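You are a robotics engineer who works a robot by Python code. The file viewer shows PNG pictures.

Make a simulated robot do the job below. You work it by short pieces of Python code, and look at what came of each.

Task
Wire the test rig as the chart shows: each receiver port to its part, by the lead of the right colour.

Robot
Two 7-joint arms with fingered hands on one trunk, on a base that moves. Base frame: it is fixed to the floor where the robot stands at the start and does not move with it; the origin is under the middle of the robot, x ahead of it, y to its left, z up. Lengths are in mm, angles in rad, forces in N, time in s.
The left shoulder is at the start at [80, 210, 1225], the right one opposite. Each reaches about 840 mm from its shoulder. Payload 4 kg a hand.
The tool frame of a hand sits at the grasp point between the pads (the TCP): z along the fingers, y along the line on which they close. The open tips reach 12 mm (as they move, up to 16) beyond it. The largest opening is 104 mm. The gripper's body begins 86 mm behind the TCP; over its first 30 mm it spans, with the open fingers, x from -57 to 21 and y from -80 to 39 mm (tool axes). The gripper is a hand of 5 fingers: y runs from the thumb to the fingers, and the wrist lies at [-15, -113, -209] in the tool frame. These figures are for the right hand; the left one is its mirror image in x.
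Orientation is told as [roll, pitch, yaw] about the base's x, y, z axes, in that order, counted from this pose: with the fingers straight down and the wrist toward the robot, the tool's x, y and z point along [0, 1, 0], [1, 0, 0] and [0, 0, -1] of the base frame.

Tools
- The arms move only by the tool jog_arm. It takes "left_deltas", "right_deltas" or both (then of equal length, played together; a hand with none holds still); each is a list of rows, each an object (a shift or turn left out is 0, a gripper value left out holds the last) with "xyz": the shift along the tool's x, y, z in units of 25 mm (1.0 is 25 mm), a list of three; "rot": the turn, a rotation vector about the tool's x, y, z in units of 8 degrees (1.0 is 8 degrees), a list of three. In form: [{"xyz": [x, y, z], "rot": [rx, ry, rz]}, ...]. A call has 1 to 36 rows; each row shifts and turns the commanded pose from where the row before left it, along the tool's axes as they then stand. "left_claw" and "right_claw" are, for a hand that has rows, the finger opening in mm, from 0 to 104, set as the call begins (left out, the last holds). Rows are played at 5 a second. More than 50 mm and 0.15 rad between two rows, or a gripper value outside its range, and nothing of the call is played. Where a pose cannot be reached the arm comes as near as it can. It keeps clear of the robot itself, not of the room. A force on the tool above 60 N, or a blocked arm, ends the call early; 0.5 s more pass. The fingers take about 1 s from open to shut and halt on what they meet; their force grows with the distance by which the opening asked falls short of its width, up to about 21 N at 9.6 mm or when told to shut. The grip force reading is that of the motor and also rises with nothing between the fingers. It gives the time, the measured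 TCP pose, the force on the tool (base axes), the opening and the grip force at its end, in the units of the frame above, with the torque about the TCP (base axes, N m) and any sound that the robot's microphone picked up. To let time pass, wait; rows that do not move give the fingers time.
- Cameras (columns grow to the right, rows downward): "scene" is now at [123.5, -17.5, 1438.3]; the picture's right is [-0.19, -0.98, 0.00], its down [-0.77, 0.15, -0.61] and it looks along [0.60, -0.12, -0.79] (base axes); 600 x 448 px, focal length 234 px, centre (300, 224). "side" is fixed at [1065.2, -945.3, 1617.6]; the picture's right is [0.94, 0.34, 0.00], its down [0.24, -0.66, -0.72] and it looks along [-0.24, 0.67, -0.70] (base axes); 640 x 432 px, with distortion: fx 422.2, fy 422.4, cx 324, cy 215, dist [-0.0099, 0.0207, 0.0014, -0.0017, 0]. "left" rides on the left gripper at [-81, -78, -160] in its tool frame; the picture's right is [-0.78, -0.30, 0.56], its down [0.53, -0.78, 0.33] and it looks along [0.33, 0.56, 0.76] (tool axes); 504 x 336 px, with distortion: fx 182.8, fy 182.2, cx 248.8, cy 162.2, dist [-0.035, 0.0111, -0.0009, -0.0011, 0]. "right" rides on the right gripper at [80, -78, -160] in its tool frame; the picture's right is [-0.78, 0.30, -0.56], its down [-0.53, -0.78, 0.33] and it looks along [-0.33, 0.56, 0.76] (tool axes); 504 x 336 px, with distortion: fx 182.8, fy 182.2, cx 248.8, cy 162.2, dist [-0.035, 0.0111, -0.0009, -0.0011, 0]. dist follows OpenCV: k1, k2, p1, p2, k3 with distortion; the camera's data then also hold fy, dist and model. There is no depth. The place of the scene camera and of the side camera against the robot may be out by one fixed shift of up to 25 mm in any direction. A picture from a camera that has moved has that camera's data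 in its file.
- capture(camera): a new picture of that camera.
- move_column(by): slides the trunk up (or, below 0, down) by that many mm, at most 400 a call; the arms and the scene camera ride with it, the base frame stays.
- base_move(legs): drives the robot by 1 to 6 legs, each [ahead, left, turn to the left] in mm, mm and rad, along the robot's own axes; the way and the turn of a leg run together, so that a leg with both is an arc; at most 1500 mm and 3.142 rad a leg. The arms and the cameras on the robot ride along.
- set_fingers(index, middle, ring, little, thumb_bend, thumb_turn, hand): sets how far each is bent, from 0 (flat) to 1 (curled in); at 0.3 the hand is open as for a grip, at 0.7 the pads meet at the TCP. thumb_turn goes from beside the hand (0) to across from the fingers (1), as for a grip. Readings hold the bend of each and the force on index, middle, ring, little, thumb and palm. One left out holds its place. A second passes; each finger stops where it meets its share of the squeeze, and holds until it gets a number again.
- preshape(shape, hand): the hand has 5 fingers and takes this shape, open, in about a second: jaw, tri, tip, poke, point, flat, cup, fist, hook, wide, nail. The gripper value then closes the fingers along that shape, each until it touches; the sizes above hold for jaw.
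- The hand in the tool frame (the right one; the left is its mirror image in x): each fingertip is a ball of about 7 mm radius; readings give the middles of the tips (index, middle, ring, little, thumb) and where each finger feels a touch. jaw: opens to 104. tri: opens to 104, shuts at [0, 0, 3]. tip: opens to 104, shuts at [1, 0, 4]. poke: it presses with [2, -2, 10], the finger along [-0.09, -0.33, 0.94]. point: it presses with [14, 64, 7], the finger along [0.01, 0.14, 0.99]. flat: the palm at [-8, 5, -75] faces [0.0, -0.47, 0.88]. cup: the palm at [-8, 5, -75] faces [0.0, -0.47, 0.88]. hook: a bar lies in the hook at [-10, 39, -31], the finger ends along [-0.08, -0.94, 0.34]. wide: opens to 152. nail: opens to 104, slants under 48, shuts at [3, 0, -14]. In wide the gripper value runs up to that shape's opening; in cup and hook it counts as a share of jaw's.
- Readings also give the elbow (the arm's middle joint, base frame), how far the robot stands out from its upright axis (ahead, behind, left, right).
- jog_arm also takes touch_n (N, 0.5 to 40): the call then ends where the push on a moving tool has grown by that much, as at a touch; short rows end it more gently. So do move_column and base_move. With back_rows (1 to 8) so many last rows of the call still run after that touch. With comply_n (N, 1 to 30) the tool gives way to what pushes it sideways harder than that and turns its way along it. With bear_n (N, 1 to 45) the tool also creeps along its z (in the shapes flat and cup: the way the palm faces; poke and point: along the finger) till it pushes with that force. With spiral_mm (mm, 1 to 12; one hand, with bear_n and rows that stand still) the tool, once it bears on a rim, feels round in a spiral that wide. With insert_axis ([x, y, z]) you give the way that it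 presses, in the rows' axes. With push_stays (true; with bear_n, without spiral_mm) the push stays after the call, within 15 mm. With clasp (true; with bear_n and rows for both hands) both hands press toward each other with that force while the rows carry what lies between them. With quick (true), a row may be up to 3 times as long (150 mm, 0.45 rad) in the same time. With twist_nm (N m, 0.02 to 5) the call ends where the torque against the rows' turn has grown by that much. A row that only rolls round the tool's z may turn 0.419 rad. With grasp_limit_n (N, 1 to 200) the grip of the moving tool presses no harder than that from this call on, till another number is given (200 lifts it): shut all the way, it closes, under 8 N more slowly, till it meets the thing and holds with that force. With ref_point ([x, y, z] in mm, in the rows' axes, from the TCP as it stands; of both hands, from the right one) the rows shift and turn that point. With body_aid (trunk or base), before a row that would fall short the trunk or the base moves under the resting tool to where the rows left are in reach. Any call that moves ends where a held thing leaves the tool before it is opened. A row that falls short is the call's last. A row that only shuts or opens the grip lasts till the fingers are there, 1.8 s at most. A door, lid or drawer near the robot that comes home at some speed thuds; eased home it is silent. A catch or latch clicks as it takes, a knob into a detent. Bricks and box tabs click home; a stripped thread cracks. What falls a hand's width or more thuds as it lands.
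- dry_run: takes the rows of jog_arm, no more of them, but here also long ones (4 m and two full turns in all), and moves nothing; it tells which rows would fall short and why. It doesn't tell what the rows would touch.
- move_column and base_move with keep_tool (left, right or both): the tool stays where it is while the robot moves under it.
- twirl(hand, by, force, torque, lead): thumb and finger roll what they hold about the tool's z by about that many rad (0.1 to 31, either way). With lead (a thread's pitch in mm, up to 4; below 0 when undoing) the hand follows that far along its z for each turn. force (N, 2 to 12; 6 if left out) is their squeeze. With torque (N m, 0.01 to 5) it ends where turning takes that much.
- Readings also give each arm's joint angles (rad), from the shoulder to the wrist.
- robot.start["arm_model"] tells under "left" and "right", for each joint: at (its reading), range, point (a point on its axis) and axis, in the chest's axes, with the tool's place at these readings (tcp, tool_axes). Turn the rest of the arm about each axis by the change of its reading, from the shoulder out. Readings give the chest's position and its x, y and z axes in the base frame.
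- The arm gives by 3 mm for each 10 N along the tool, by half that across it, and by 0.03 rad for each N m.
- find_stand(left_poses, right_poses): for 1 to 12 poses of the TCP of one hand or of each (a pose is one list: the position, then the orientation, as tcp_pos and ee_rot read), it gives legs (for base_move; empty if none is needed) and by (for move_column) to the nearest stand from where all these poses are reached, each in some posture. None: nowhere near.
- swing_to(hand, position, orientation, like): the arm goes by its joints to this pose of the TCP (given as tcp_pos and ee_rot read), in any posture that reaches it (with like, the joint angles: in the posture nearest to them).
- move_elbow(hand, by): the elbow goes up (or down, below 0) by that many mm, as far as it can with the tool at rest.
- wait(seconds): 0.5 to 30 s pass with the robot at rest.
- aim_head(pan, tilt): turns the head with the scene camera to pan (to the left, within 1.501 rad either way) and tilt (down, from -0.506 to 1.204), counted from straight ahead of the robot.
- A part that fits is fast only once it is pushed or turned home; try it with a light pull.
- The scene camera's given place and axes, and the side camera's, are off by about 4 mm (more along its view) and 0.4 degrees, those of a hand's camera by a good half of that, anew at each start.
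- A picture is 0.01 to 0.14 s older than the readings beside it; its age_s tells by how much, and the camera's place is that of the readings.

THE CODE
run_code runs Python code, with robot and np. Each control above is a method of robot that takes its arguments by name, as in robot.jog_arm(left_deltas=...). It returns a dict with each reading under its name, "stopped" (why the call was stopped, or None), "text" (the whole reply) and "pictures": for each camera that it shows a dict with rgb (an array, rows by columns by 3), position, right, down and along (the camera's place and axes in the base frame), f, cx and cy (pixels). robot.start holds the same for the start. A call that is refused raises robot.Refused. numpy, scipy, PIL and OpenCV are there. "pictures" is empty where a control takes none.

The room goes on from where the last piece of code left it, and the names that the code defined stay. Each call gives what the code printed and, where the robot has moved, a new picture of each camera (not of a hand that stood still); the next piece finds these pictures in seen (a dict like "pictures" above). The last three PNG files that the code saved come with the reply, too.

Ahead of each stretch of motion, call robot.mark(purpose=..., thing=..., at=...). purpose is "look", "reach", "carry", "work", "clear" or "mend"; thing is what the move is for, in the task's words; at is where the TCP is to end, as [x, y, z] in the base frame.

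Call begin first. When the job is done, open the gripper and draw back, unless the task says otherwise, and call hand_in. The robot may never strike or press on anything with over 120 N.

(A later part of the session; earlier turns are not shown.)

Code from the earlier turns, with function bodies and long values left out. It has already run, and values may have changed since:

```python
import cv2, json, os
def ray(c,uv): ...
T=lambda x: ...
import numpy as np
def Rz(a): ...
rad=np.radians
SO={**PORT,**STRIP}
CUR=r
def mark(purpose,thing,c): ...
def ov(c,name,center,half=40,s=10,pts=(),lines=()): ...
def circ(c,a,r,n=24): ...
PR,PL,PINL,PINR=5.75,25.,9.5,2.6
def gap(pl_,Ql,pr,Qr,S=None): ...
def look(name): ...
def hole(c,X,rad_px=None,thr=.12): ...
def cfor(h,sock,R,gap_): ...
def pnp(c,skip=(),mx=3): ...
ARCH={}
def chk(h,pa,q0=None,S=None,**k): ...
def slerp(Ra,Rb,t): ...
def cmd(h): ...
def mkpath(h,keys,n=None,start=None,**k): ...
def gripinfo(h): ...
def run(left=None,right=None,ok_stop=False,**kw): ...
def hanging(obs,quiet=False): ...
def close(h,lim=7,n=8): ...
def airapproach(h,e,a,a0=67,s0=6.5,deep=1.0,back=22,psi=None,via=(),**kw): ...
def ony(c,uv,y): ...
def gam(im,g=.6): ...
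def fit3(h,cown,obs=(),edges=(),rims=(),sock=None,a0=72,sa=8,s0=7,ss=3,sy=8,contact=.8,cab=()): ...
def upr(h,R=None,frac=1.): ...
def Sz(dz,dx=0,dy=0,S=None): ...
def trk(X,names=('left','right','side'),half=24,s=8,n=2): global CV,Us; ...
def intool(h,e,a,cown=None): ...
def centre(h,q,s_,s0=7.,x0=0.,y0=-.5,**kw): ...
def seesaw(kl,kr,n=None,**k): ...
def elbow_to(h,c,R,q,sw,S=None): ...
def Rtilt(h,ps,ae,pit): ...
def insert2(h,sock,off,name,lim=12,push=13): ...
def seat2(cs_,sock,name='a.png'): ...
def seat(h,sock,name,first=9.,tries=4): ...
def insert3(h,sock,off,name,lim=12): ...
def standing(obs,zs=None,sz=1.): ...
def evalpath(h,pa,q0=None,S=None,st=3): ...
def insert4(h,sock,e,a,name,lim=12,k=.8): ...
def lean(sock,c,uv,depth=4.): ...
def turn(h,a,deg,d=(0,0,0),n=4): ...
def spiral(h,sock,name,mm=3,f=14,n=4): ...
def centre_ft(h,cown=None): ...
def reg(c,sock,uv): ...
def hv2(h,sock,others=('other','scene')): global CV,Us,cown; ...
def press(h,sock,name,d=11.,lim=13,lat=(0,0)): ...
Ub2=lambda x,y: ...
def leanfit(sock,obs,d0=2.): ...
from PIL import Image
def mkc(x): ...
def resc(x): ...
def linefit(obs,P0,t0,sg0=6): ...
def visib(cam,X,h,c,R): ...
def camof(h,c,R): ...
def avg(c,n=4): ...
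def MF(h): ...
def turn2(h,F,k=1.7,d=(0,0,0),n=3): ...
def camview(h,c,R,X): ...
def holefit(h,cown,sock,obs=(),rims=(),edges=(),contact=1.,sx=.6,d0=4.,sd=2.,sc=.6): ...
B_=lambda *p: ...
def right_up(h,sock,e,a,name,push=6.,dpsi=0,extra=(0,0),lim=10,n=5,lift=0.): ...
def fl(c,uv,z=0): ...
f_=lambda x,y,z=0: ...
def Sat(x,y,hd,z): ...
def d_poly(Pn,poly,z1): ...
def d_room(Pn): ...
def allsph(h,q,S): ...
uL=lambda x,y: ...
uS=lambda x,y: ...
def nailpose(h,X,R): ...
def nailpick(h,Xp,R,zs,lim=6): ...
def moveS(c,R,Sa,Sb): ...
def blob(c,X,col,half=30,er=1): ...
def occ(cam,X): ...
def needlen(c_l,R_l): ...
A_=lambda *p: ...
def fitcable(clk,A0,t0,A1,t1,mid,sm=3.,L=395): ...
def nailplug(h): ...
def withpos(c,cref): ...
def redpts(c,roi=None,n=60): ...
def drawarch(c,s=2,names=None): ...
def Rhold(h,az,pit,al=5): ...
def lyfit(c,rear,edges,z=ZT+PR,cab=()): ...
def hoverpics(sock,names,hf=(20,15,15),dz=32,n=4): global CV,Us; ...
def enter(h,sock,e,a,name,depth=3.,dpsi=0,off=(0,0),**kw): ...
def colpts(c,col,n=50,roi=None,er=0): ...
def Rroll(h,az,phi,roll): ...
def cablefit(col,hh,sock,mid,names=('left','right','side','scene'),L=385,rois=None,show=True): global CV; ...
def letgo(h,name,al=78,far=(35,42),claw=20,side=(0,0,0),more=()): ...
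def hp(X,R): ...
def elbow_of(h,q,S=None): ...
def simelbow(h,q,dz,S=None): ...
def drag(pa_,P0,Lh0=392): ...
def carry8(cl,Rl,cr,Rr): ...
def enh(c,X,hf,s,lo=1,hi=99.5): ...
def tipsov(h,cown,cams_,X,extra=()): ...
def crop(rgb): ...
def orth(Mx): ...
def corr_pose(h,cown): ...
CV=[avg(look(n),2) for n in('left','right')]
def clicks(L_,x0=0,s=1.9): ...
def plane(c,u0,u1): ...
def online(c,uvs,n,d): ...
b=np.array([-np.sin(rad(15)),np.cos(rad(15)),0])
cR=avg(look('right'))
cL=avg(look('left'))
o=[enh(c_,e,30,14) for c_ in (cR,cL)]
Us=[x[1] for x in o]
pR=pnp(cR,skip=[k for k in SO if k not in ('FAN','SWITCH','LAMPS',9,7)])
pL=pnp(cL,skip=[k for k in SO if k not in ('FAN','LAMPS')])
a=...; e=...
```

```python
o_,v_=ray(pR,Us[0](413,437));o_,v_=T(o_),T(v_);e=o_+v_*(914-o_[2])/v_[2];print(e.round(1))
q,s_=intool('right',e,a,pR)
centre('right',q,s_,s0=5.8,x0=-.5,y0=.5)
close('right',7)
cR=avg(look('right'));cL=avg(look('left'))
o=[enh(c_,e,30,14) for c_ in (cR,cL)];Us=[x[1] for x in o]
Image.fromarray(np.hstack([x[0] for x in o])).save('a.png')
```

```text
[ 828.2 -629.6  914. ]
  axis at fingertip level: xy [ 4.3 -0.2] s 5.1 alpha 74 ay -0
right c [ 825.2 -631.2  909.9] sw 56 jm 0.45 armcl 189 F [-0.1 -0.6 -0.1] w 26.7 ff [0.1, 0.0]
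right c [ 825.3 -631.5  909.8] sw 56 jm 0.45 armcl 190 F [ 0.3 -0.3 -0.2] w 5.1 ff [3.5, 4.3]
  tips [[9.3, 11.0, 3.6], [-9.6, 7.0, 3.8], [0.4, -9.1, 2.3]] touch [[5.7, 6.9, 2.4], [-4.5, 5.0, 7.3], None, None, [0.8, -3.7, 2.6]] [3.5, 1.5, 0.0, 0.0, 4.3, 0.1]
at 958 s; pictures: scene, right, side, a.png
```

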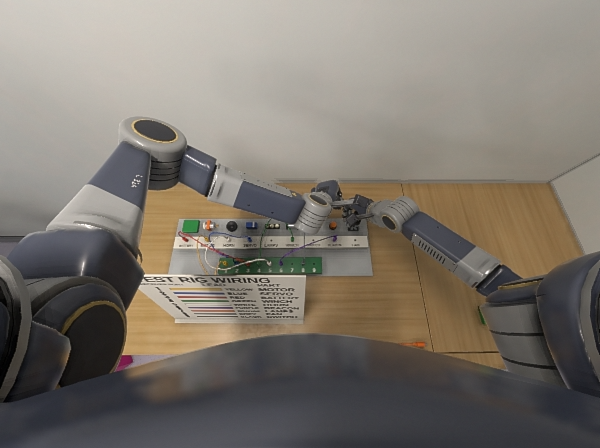

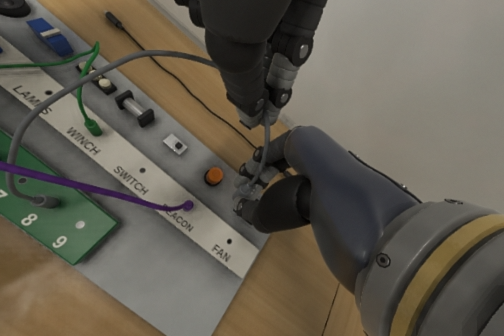

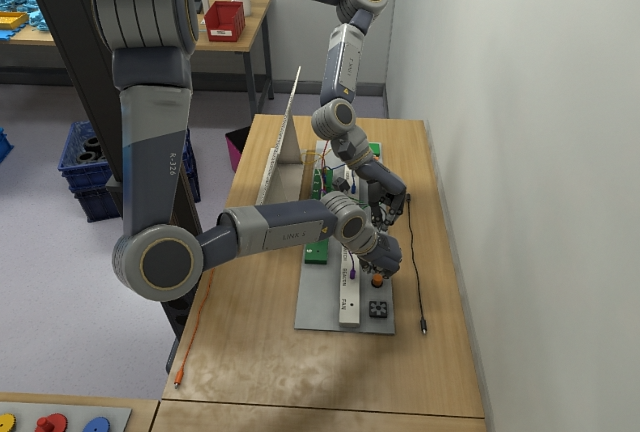

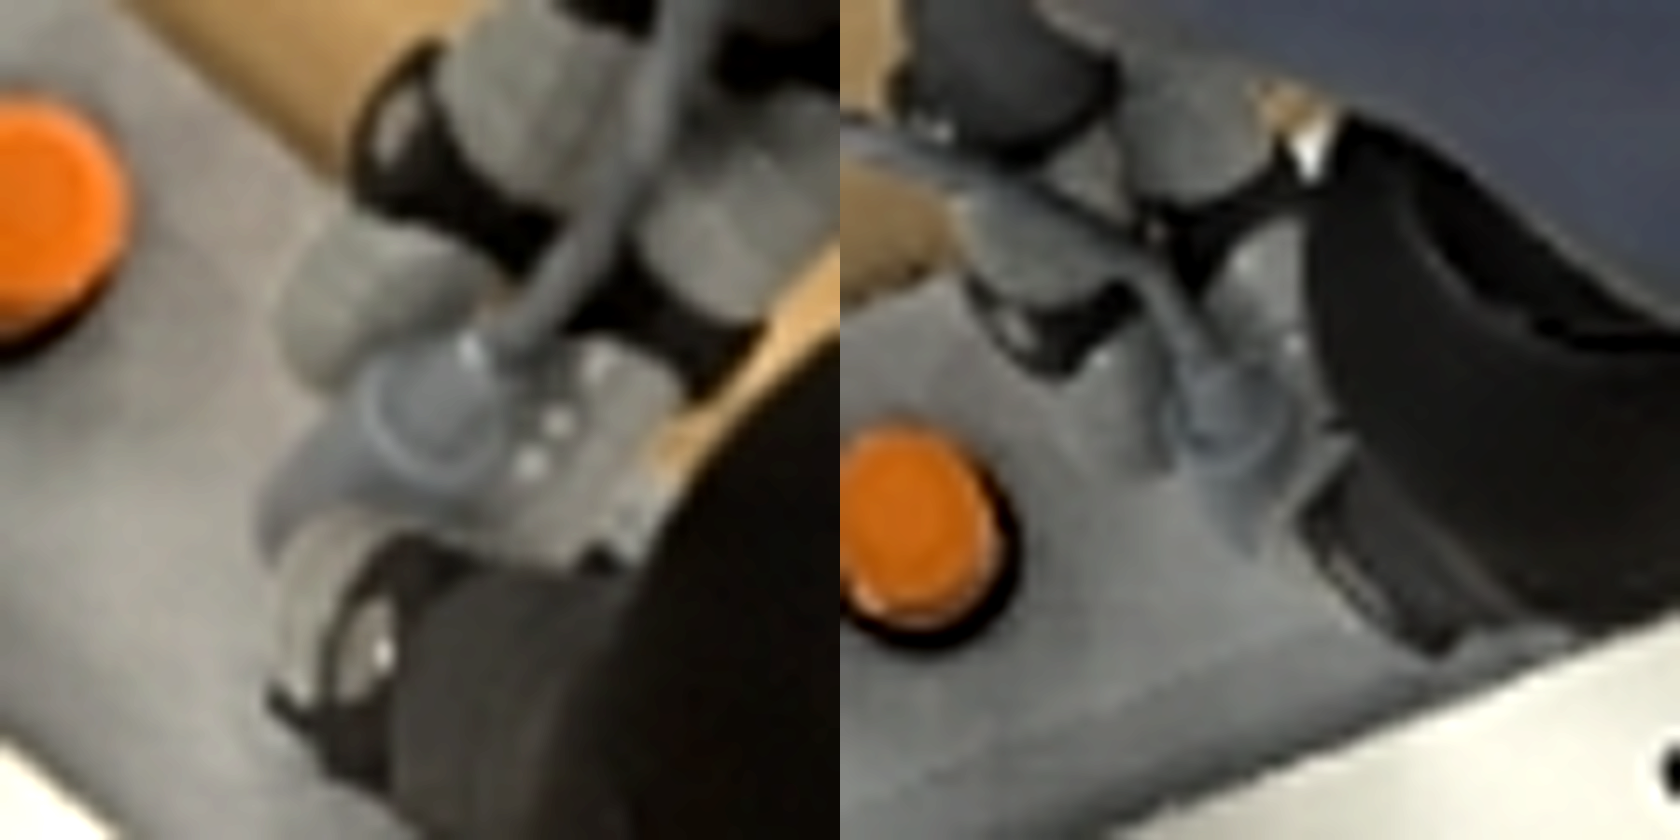

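```python
pR=pnp(cR,skip=[k for k in SO if k not in ('FAN','SWITCH','LAMPS',9,7)]);pL=pnp(cL,skip=[k for k in SO if k not in ('FAN','LAMPS')])
e,a=fit3('right',pR,obs=[(pR,Us[0](435,410),0,.3),(pR,Us[0](324,518),25,.6),(pL,Us[1](395,420),0,.6)],edges=[(pL,Us[1](1190-840,500),.8)],a0=74,s0=5.5,ss=2)
```

```text
right holes 3 shift [ 1.1 -0.5 -0.4] [ 0.3 -1.4 -1.9] rms 0.02
left holes 2 shift [ 0.  -1.6 -0.9] [-1.1 -3.4  0.4] rms 0.01
right alpha 77.7 ay -1.4 s 8.1 rear(tool) [ 1.9  2.4 -4.5] a [-0.15 -0.08 -0.99] tip-hole  sd [0.9 0.8 1.1] 
  res [-0.6 -0.  -0.7 -0.3 -0.6 -0.4  0.7  2.  -0.7  0.7  1.3  0.5 -0.2]
at 958 s; pictures: none, as the robot has not moved
```

```python
cl,Rl=cmd('left');cr,Rr=cmd('right')
pl=[(cl,Rl)]*3;pl+=mkpath('left',[(cl-Rl[:,2]*32,Rl),(cl-Rl[:,2]*32+[10,60,70],Rl)],start=pl[-1],v=18)
Ru=upr('right');psi_now=np.degrees(np.arctan2(Ru[1,1],Ru[0,1]));print('psi now',psi_now)
R2=Rz(rad(22-psi_now))@Ru;c2=cfor('right','FAN',R2,27);print(c2.round(1))
pr=[(cr,Rr)]*7;pr+=mkpath('right',[((cr+c2)/2+[2,-6,8],slerp(Rr,R2,.5)),(c2,R2)],start=pr[-1],v=10)
n=max(len(pl),len(pr));pl+=pl[-1:]*(n-len(pl));pr+=pr[-1:]*(n-len(pr))
Ql=chk('left',pl);Qr=chk('right',pr);print(gap(pl,Ql,pr,Qr),n)
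mark('carry','grey lead to FAN',c2)
r=run(left=pl,right=pr,left_claw=34)
gripinfo('right');hoverpics('FAN',('right','left','side'),hf=(30,15,15))
```

```text
psi now 14.406134995578018
[ 790.  -672.4  876.4]
left n 16 armcl 76 handcl 105 jm 0.49 err 0.0 sw [123, 123, 120, 117, 116, 116] qend [ 0.35  1.4  -2.05  1.87  0.41 -1.    2.17]
  rig 157@0 table 199 {}
right n 16 armcl 190 handcl 153 jm 0.14 err 0.0 sw [56, 56, 56, 59, 65, 70] qend [ 1.46  0.9  -2.42  1.47  0.8  -0.16  0.27]
  rig 60@15 table 82 {}
19 16
left c [ 858.7 -516.  1093.1] sw 115 jm 0.51 armcl 158 F [-0.2 -0.2  0.2] w 33.0 ff [0.0, 0.0]
right c [ 790.2 -673.   875.6] sw 70 jm 0.14 armcl 232 F [-0.3 -0.5  0. ] w 3.3 ff [4.3, 4.1]
  err {'left': [0.3, 0.4, -0.7], 'right': [0.2, -0.6, -0.8]}
  tips [[9.3, 11.0, 3.6], [-7.7, 7.1, 4.0], [-0.3, -9.4, 2.9]] touch [[6.2, 6.3, 2.9], [-3.2, 3.7, 6.8], None, None, [3.0, -4.3, 4.6]] [4.3, 2.1, 0.0, 0.0, 4.1, 0.0]
at 962 s; pictures: scene, right, left, side, a.png
```

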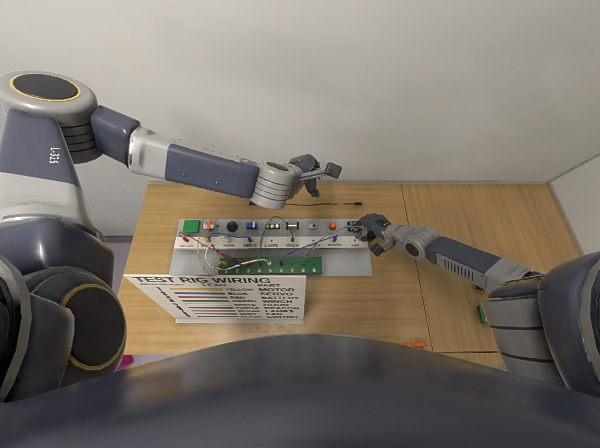

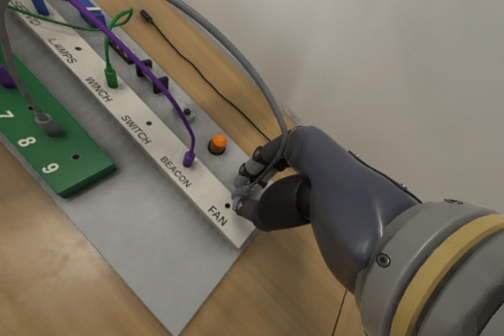

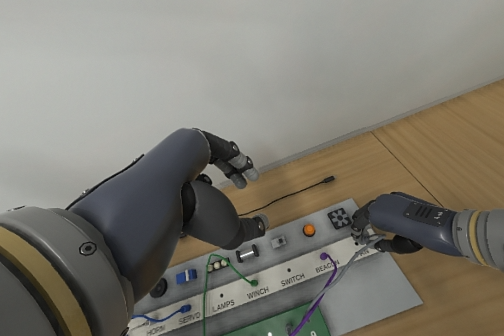

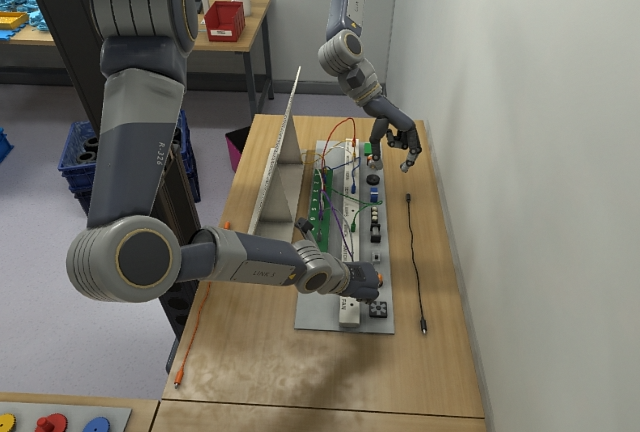

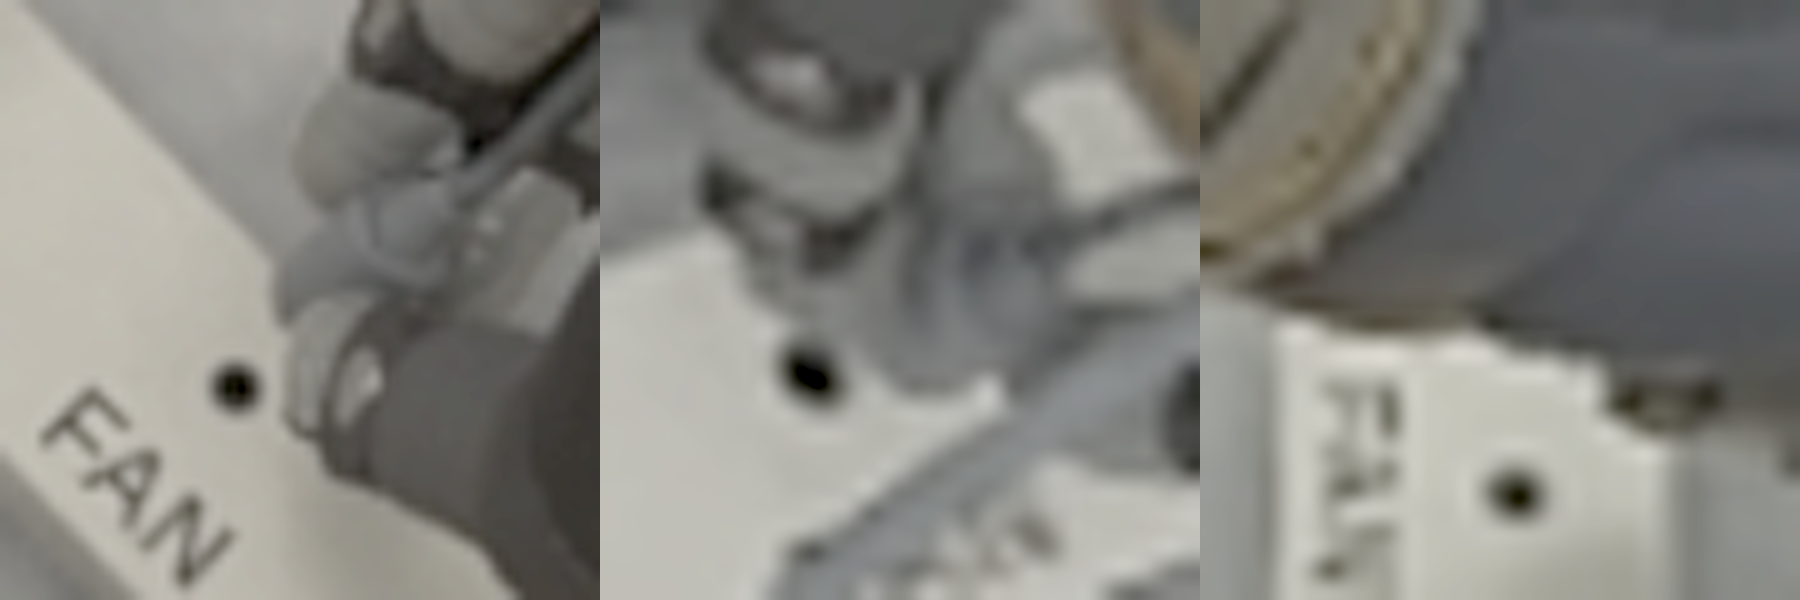

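```python
cR,cL,cS=CV
uR=Us[0](236,388);uL=Us[1](812-600,375)
print(hole(cR,SO['FAN']),uR,hole(cL,SO['FAN']),uL)
pR=reg(cR,'FAN',hole(cR,SO['FAN'])[0]);pL=reg(cL,'FAN',uL)
X=SO['FAN']+[0,0,48]
o=[enh(pR,X,18,25),enh(pL,X,12,37)];Us=[x[1] for x in o]
Image.fromarray(np.hstack([o[0][0],cv2.copyMakeBorder(o[1][0],0,12,0,0,0)])).save('a.png')
```

```text
(array([227.18, 205.34]), array([0.95, 0.47]), np.float64(0.9782082324455206)) (227.15, 205.35) None (356.125, 243.275)
reg shift [-0.4  1.3 -0.2]
reg shift [-0.5 -1.9  0.6]
at 962 s; pictures: a.png
```

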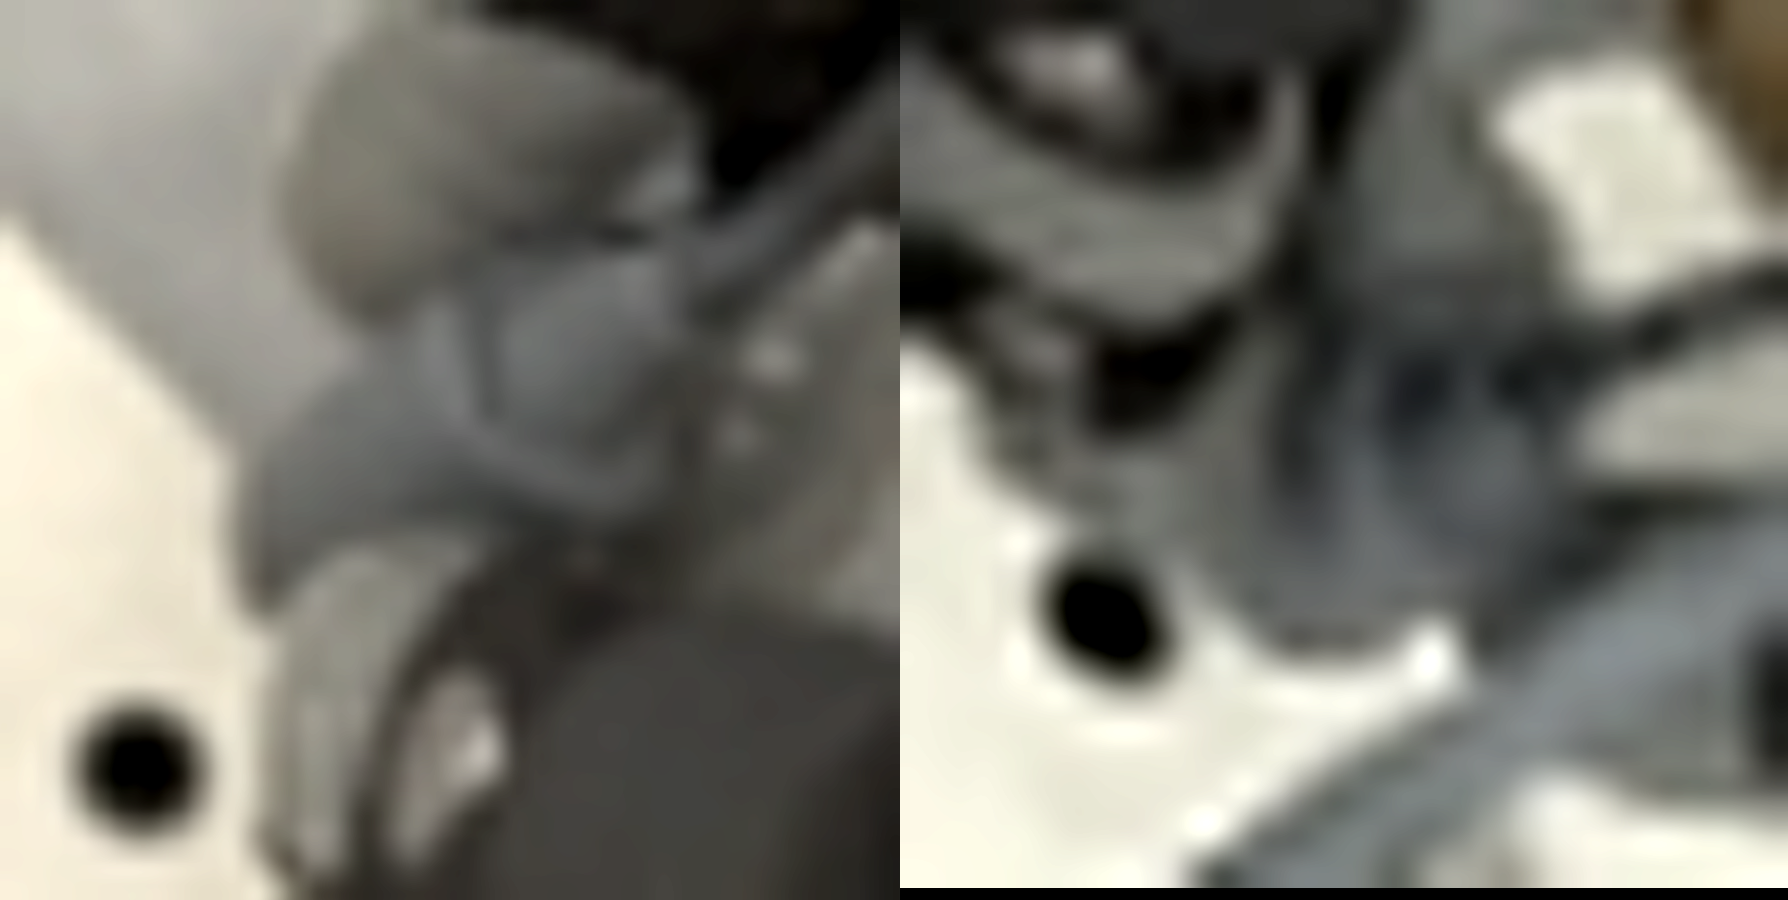

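```python
U,V_=Us
e,a=fit3('right',pR,obs=[(pR,U(553,378),0,.4),(pL,V_(545,465),0,.6)],rims=[(pR,U(*p_),0,.3) for p_ in [(412,330),(445,445),(530,503),(620,520)]]+[(pR,U(*p_),25,.25) for p_ in [(230,510),(243,595),(275,420)]]+[(pL,V_(*p_),25,.4) for p_ in [(420,660),(330,620)]],edges=[(pR,U(340,365),.3)],sock='FAN',a0=74,s0=6,ss=2)
L_=[circ(e,a,PR),circ(e+a*25,a,PR),np.array([e,e+a*34.5])]
Image.fromarray(np.hstack([gam(ov(pR,None,X,18,24,lines=L_)[0]),gam(ov(pL,None,X,12,36,lines=L_)[0])])).save('a.png')
```

```text
right alpha 79.1 ay 2.0 s 8.5 rear(tool) [ 2.7  1.  -4.8] a [ 0.04  0.04 -1.  ] tip-hole [ 0.2  2.4 27.2] sd [0.5 0.3 0.8] 
  res [-0.2 -0.2  0.5  0.7  0.3  1.2 -0.4 -1.   2.3 -0.8  0.6  0.4  0.1 -1.2  2.2 -1.4  0.8  1.2  0.6  0.3]
at 962 s; pictures: a.png
```

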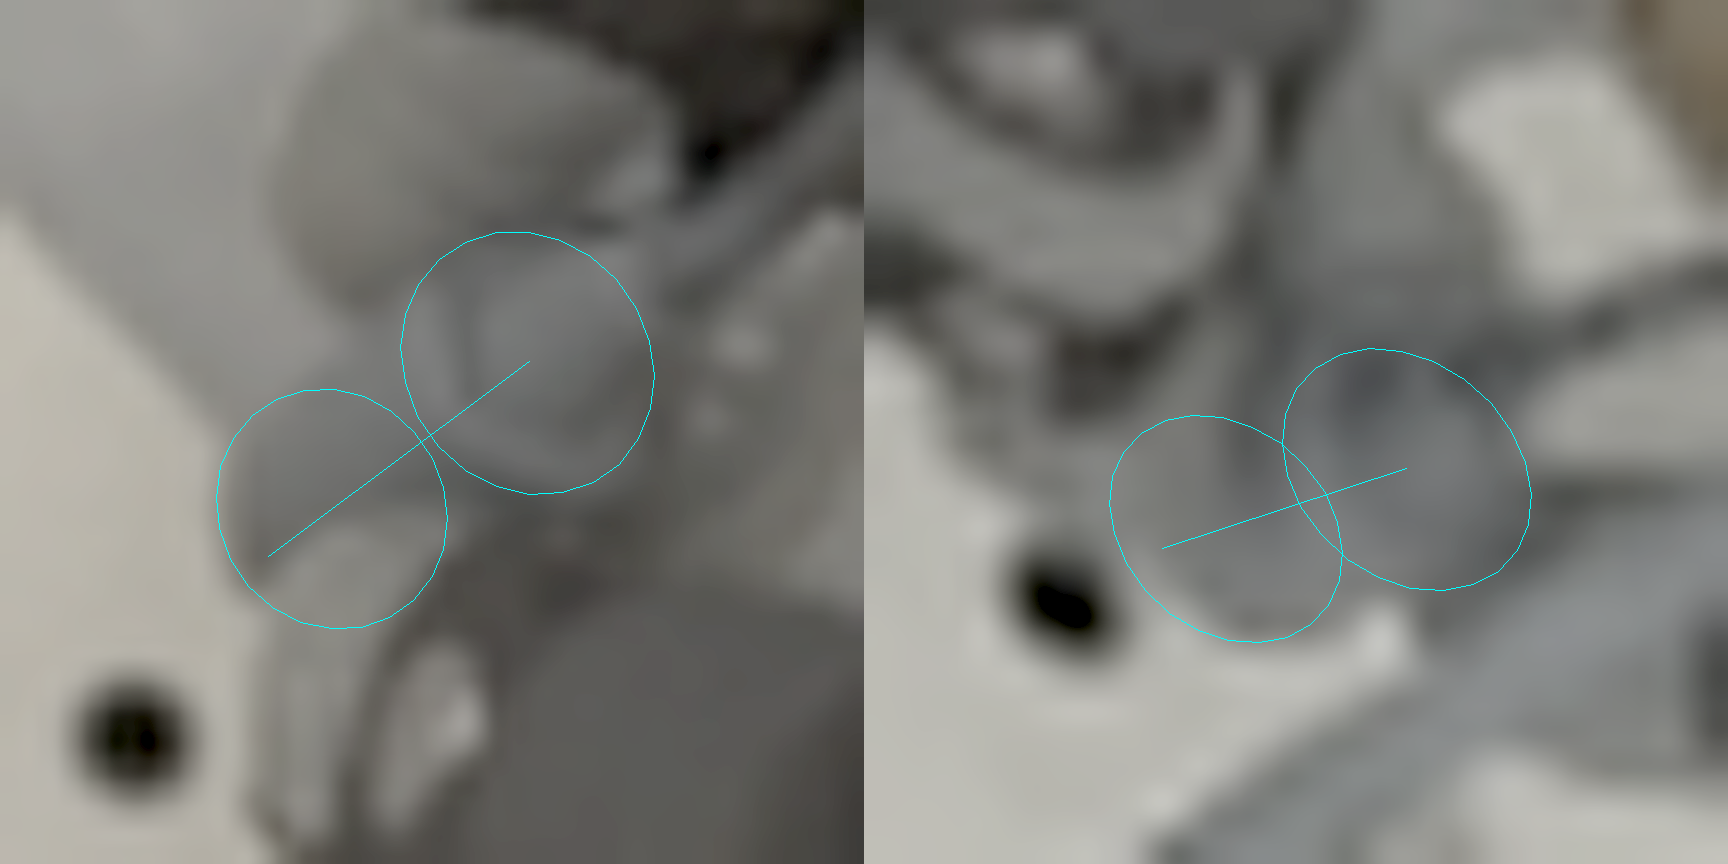

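```python
r,F,d=enter('right','FAN',e,a,'grey',depth=4.5)
gripinfo('right')
cR=avg(look('right'));cL=avg(look('left'))
X=SO['FAN']+[0,0,18]
o=[enh(cR,X,18,25),enh(cL,X,12,37)];Us=[x[1] for x in o]
Image.fromarray(np.hstack([o[0][0],cv2.copyMakeBorder(o[1][0],0,12,0,0,0)])).save('a.png')
```

```text
enter: stopped  depth 2.6 F [ 1.4 -1.   2. ] MF [ 1.11 -0.38  1.75] [6.2, 4.0, 0.0, 0.0, 5.4, 0.0] hcl 168 
  tips [[9.3, 11.0, 3.6], [-9.4, 7.5, 4.2], [1.5, -9.1, 2.4]] touch [[6.0, 7.8, 3.7], [-4.1, 4.2, 8.9], None, None, [1.0, -4.3, 3.2]] [6.2, 4.0, 0.0, 0.0, 5.4, 0.0]
at 967 s; pictures: scene, right, side, a.png
```

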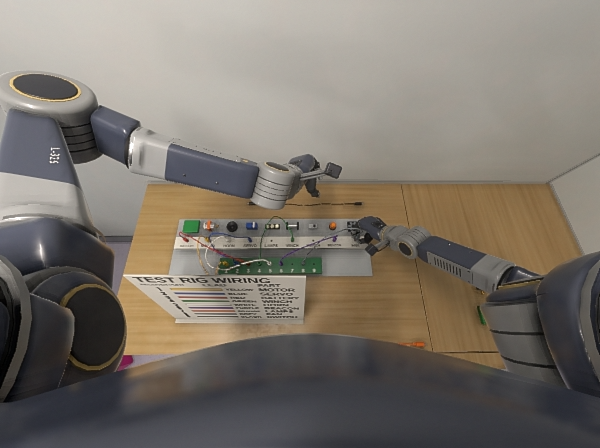

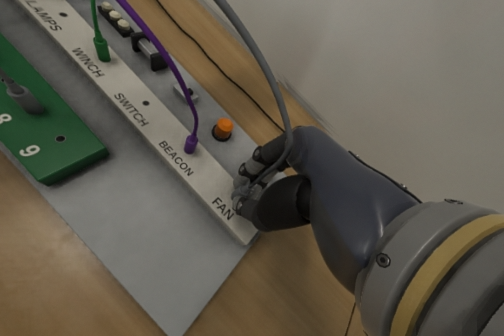

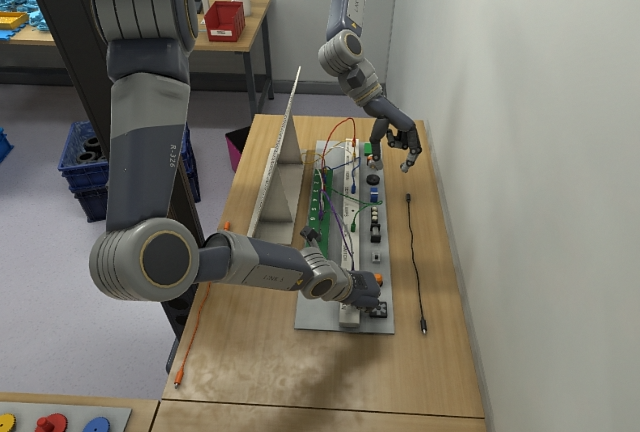

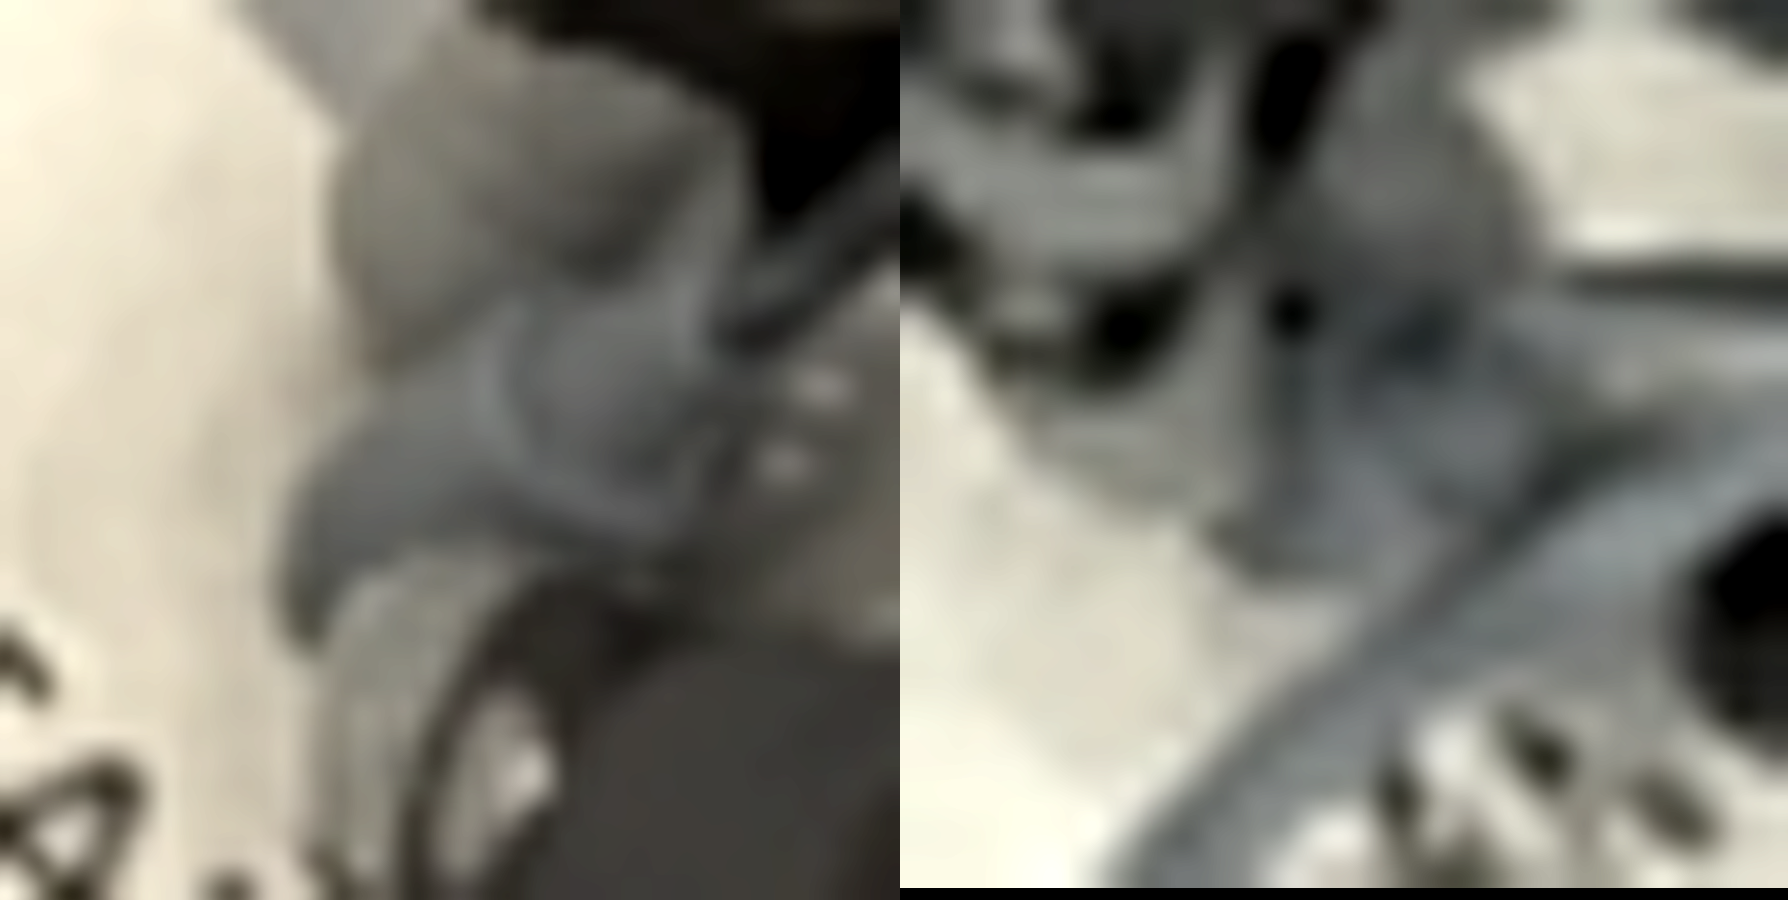

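```python
U,V_=Us
pR=pnp(cR,skip=[k for k in SO if k not in ('SWITCH',9)])
pL2=dict(cL);pL2['position']=pL['position']
e,a=holefit('right',pR,'FAN',obs=[(pR,U(595,405),0,.4),(pL2,V_(545,430),0,.6)],rims=[(pR,U(*p_),0,.3) for p_ in [(465,370),(490,470),(570,535),(650,545)]]+[(pR,U(*p_),25,.25) for p_ in [(275,560),(285,640),(320,455)]]+[(pL2,V_(*p_),25,.4) for p_ in [(380,588),(310,545)]],edges=[(pR,U(385,392),.3)],d0=3.,sd=.8)
L_=[circ(e,a,PR),circ(e+a*25,a,PR),np.array([e,e+a*34.5])]
Image.fromarray(np.hstack([gam(ov(pR,None,X,18,24,lines=L_)[0]),gam(ov(pL2,None,X,12,36,lines=L_)[0])])).save('a.png')
```

```text
right holes 1 shift [ 0.3 -0.2  0. ] [-0.  -0.3 -0.1] rms 0.0
tip-hole [-0.2 -0.4 -3.3] rear-hole [ 0.2 -0.6 31.2] lean 0.7 camoff [-0.1 -0.2 -0.2] s 8.6 alpha 80 ay 1 sd [0.42 0.39 0.68 0.01 0.01] 
 res [ 0.3  0.  -0.7 -0.5  0.2 -0.3 -0.3  0.9 -1.4  1.6 -0.3 -0.4  0.1  0.6  3.  -0.  -0.1 -0.4 -0.7 -0.3 -0.2 -0.4 -0.4]
at 967 s; pictures: a.png
```

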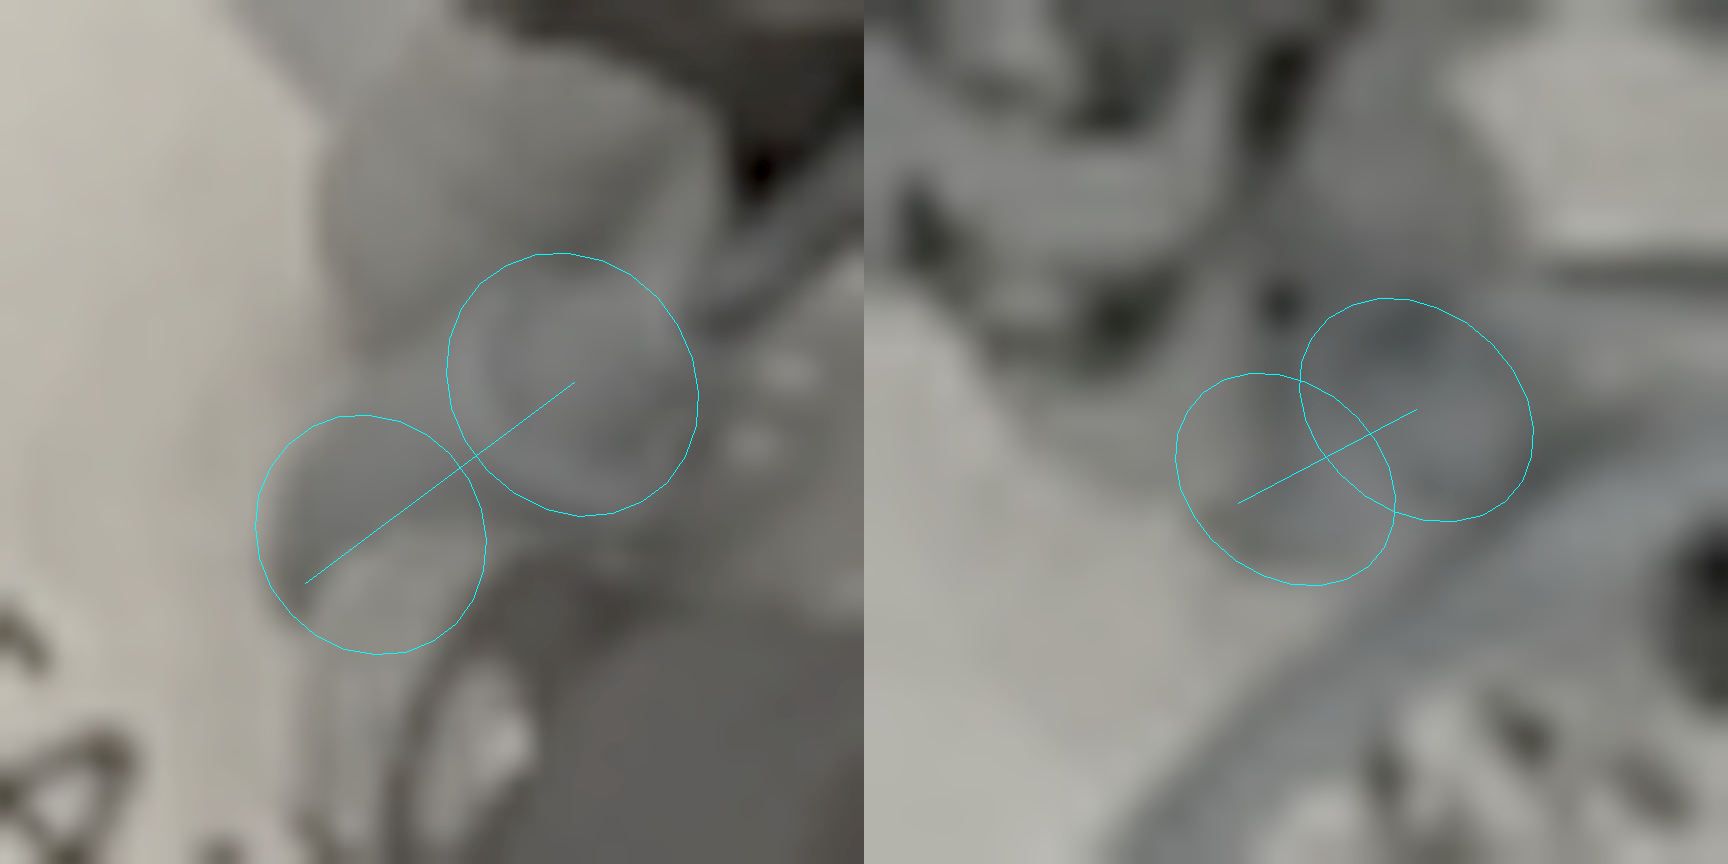

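```python
ok=right_up('right','FAN',e,a,'grey',push=10,extra=(0,-.4),lim=11,n=2)
gripinfo('right');print(CUR.get('text','')[-200:] if isinstance(CUR,dict) else '')
cR=avg(look('right'));cL=avg(look('left'))
X=SO['FAN']+[0,0,14]
o=[enh(cR,X,18,25),enh(cL,X,12,37)];Us=[x[1] for x in o]
Image.fromarray(np.hstack([o[0][0],cv2.copyMakeBorder(o[1][0],0,12,0,0,0)])).save('a.png')
```

```text
move [-0.3 -0.3  0. ] hcl 166
NOTE ['heard: snap']
SNAP MF [-0.62 -0.46  6.8 ] z 14.4 [10.1, 2.6, 0.0, 0.1, 10.5, 0.0] 
  tips [[10.4, 10.9, 3.5], [-8.2, 3.8, 3.0], [-0.2, -8.3, 2.6]] touch [[7.3, 8.8, 4.0], [-3.4, 3.6, 4.8], None, None, [1.4, -2.7, 2.8]] [10.1, 2.6, 0.0, 0.1, 10.5, 0.0]
 [492.0, 270.0, 398.0, 510.0]
chest position: [545.9, -325.8, 1440.0]
chest axes: [[0.9577, 0.2878, -0.0016], [-0.2878, 0.9577, 0.0005], [0.0017, 0.0, 1.0]]
head pan, tilt: [-0.002, 1.199]
heard: snap
at 970 s; pictures: scene, right, side, a.png
```

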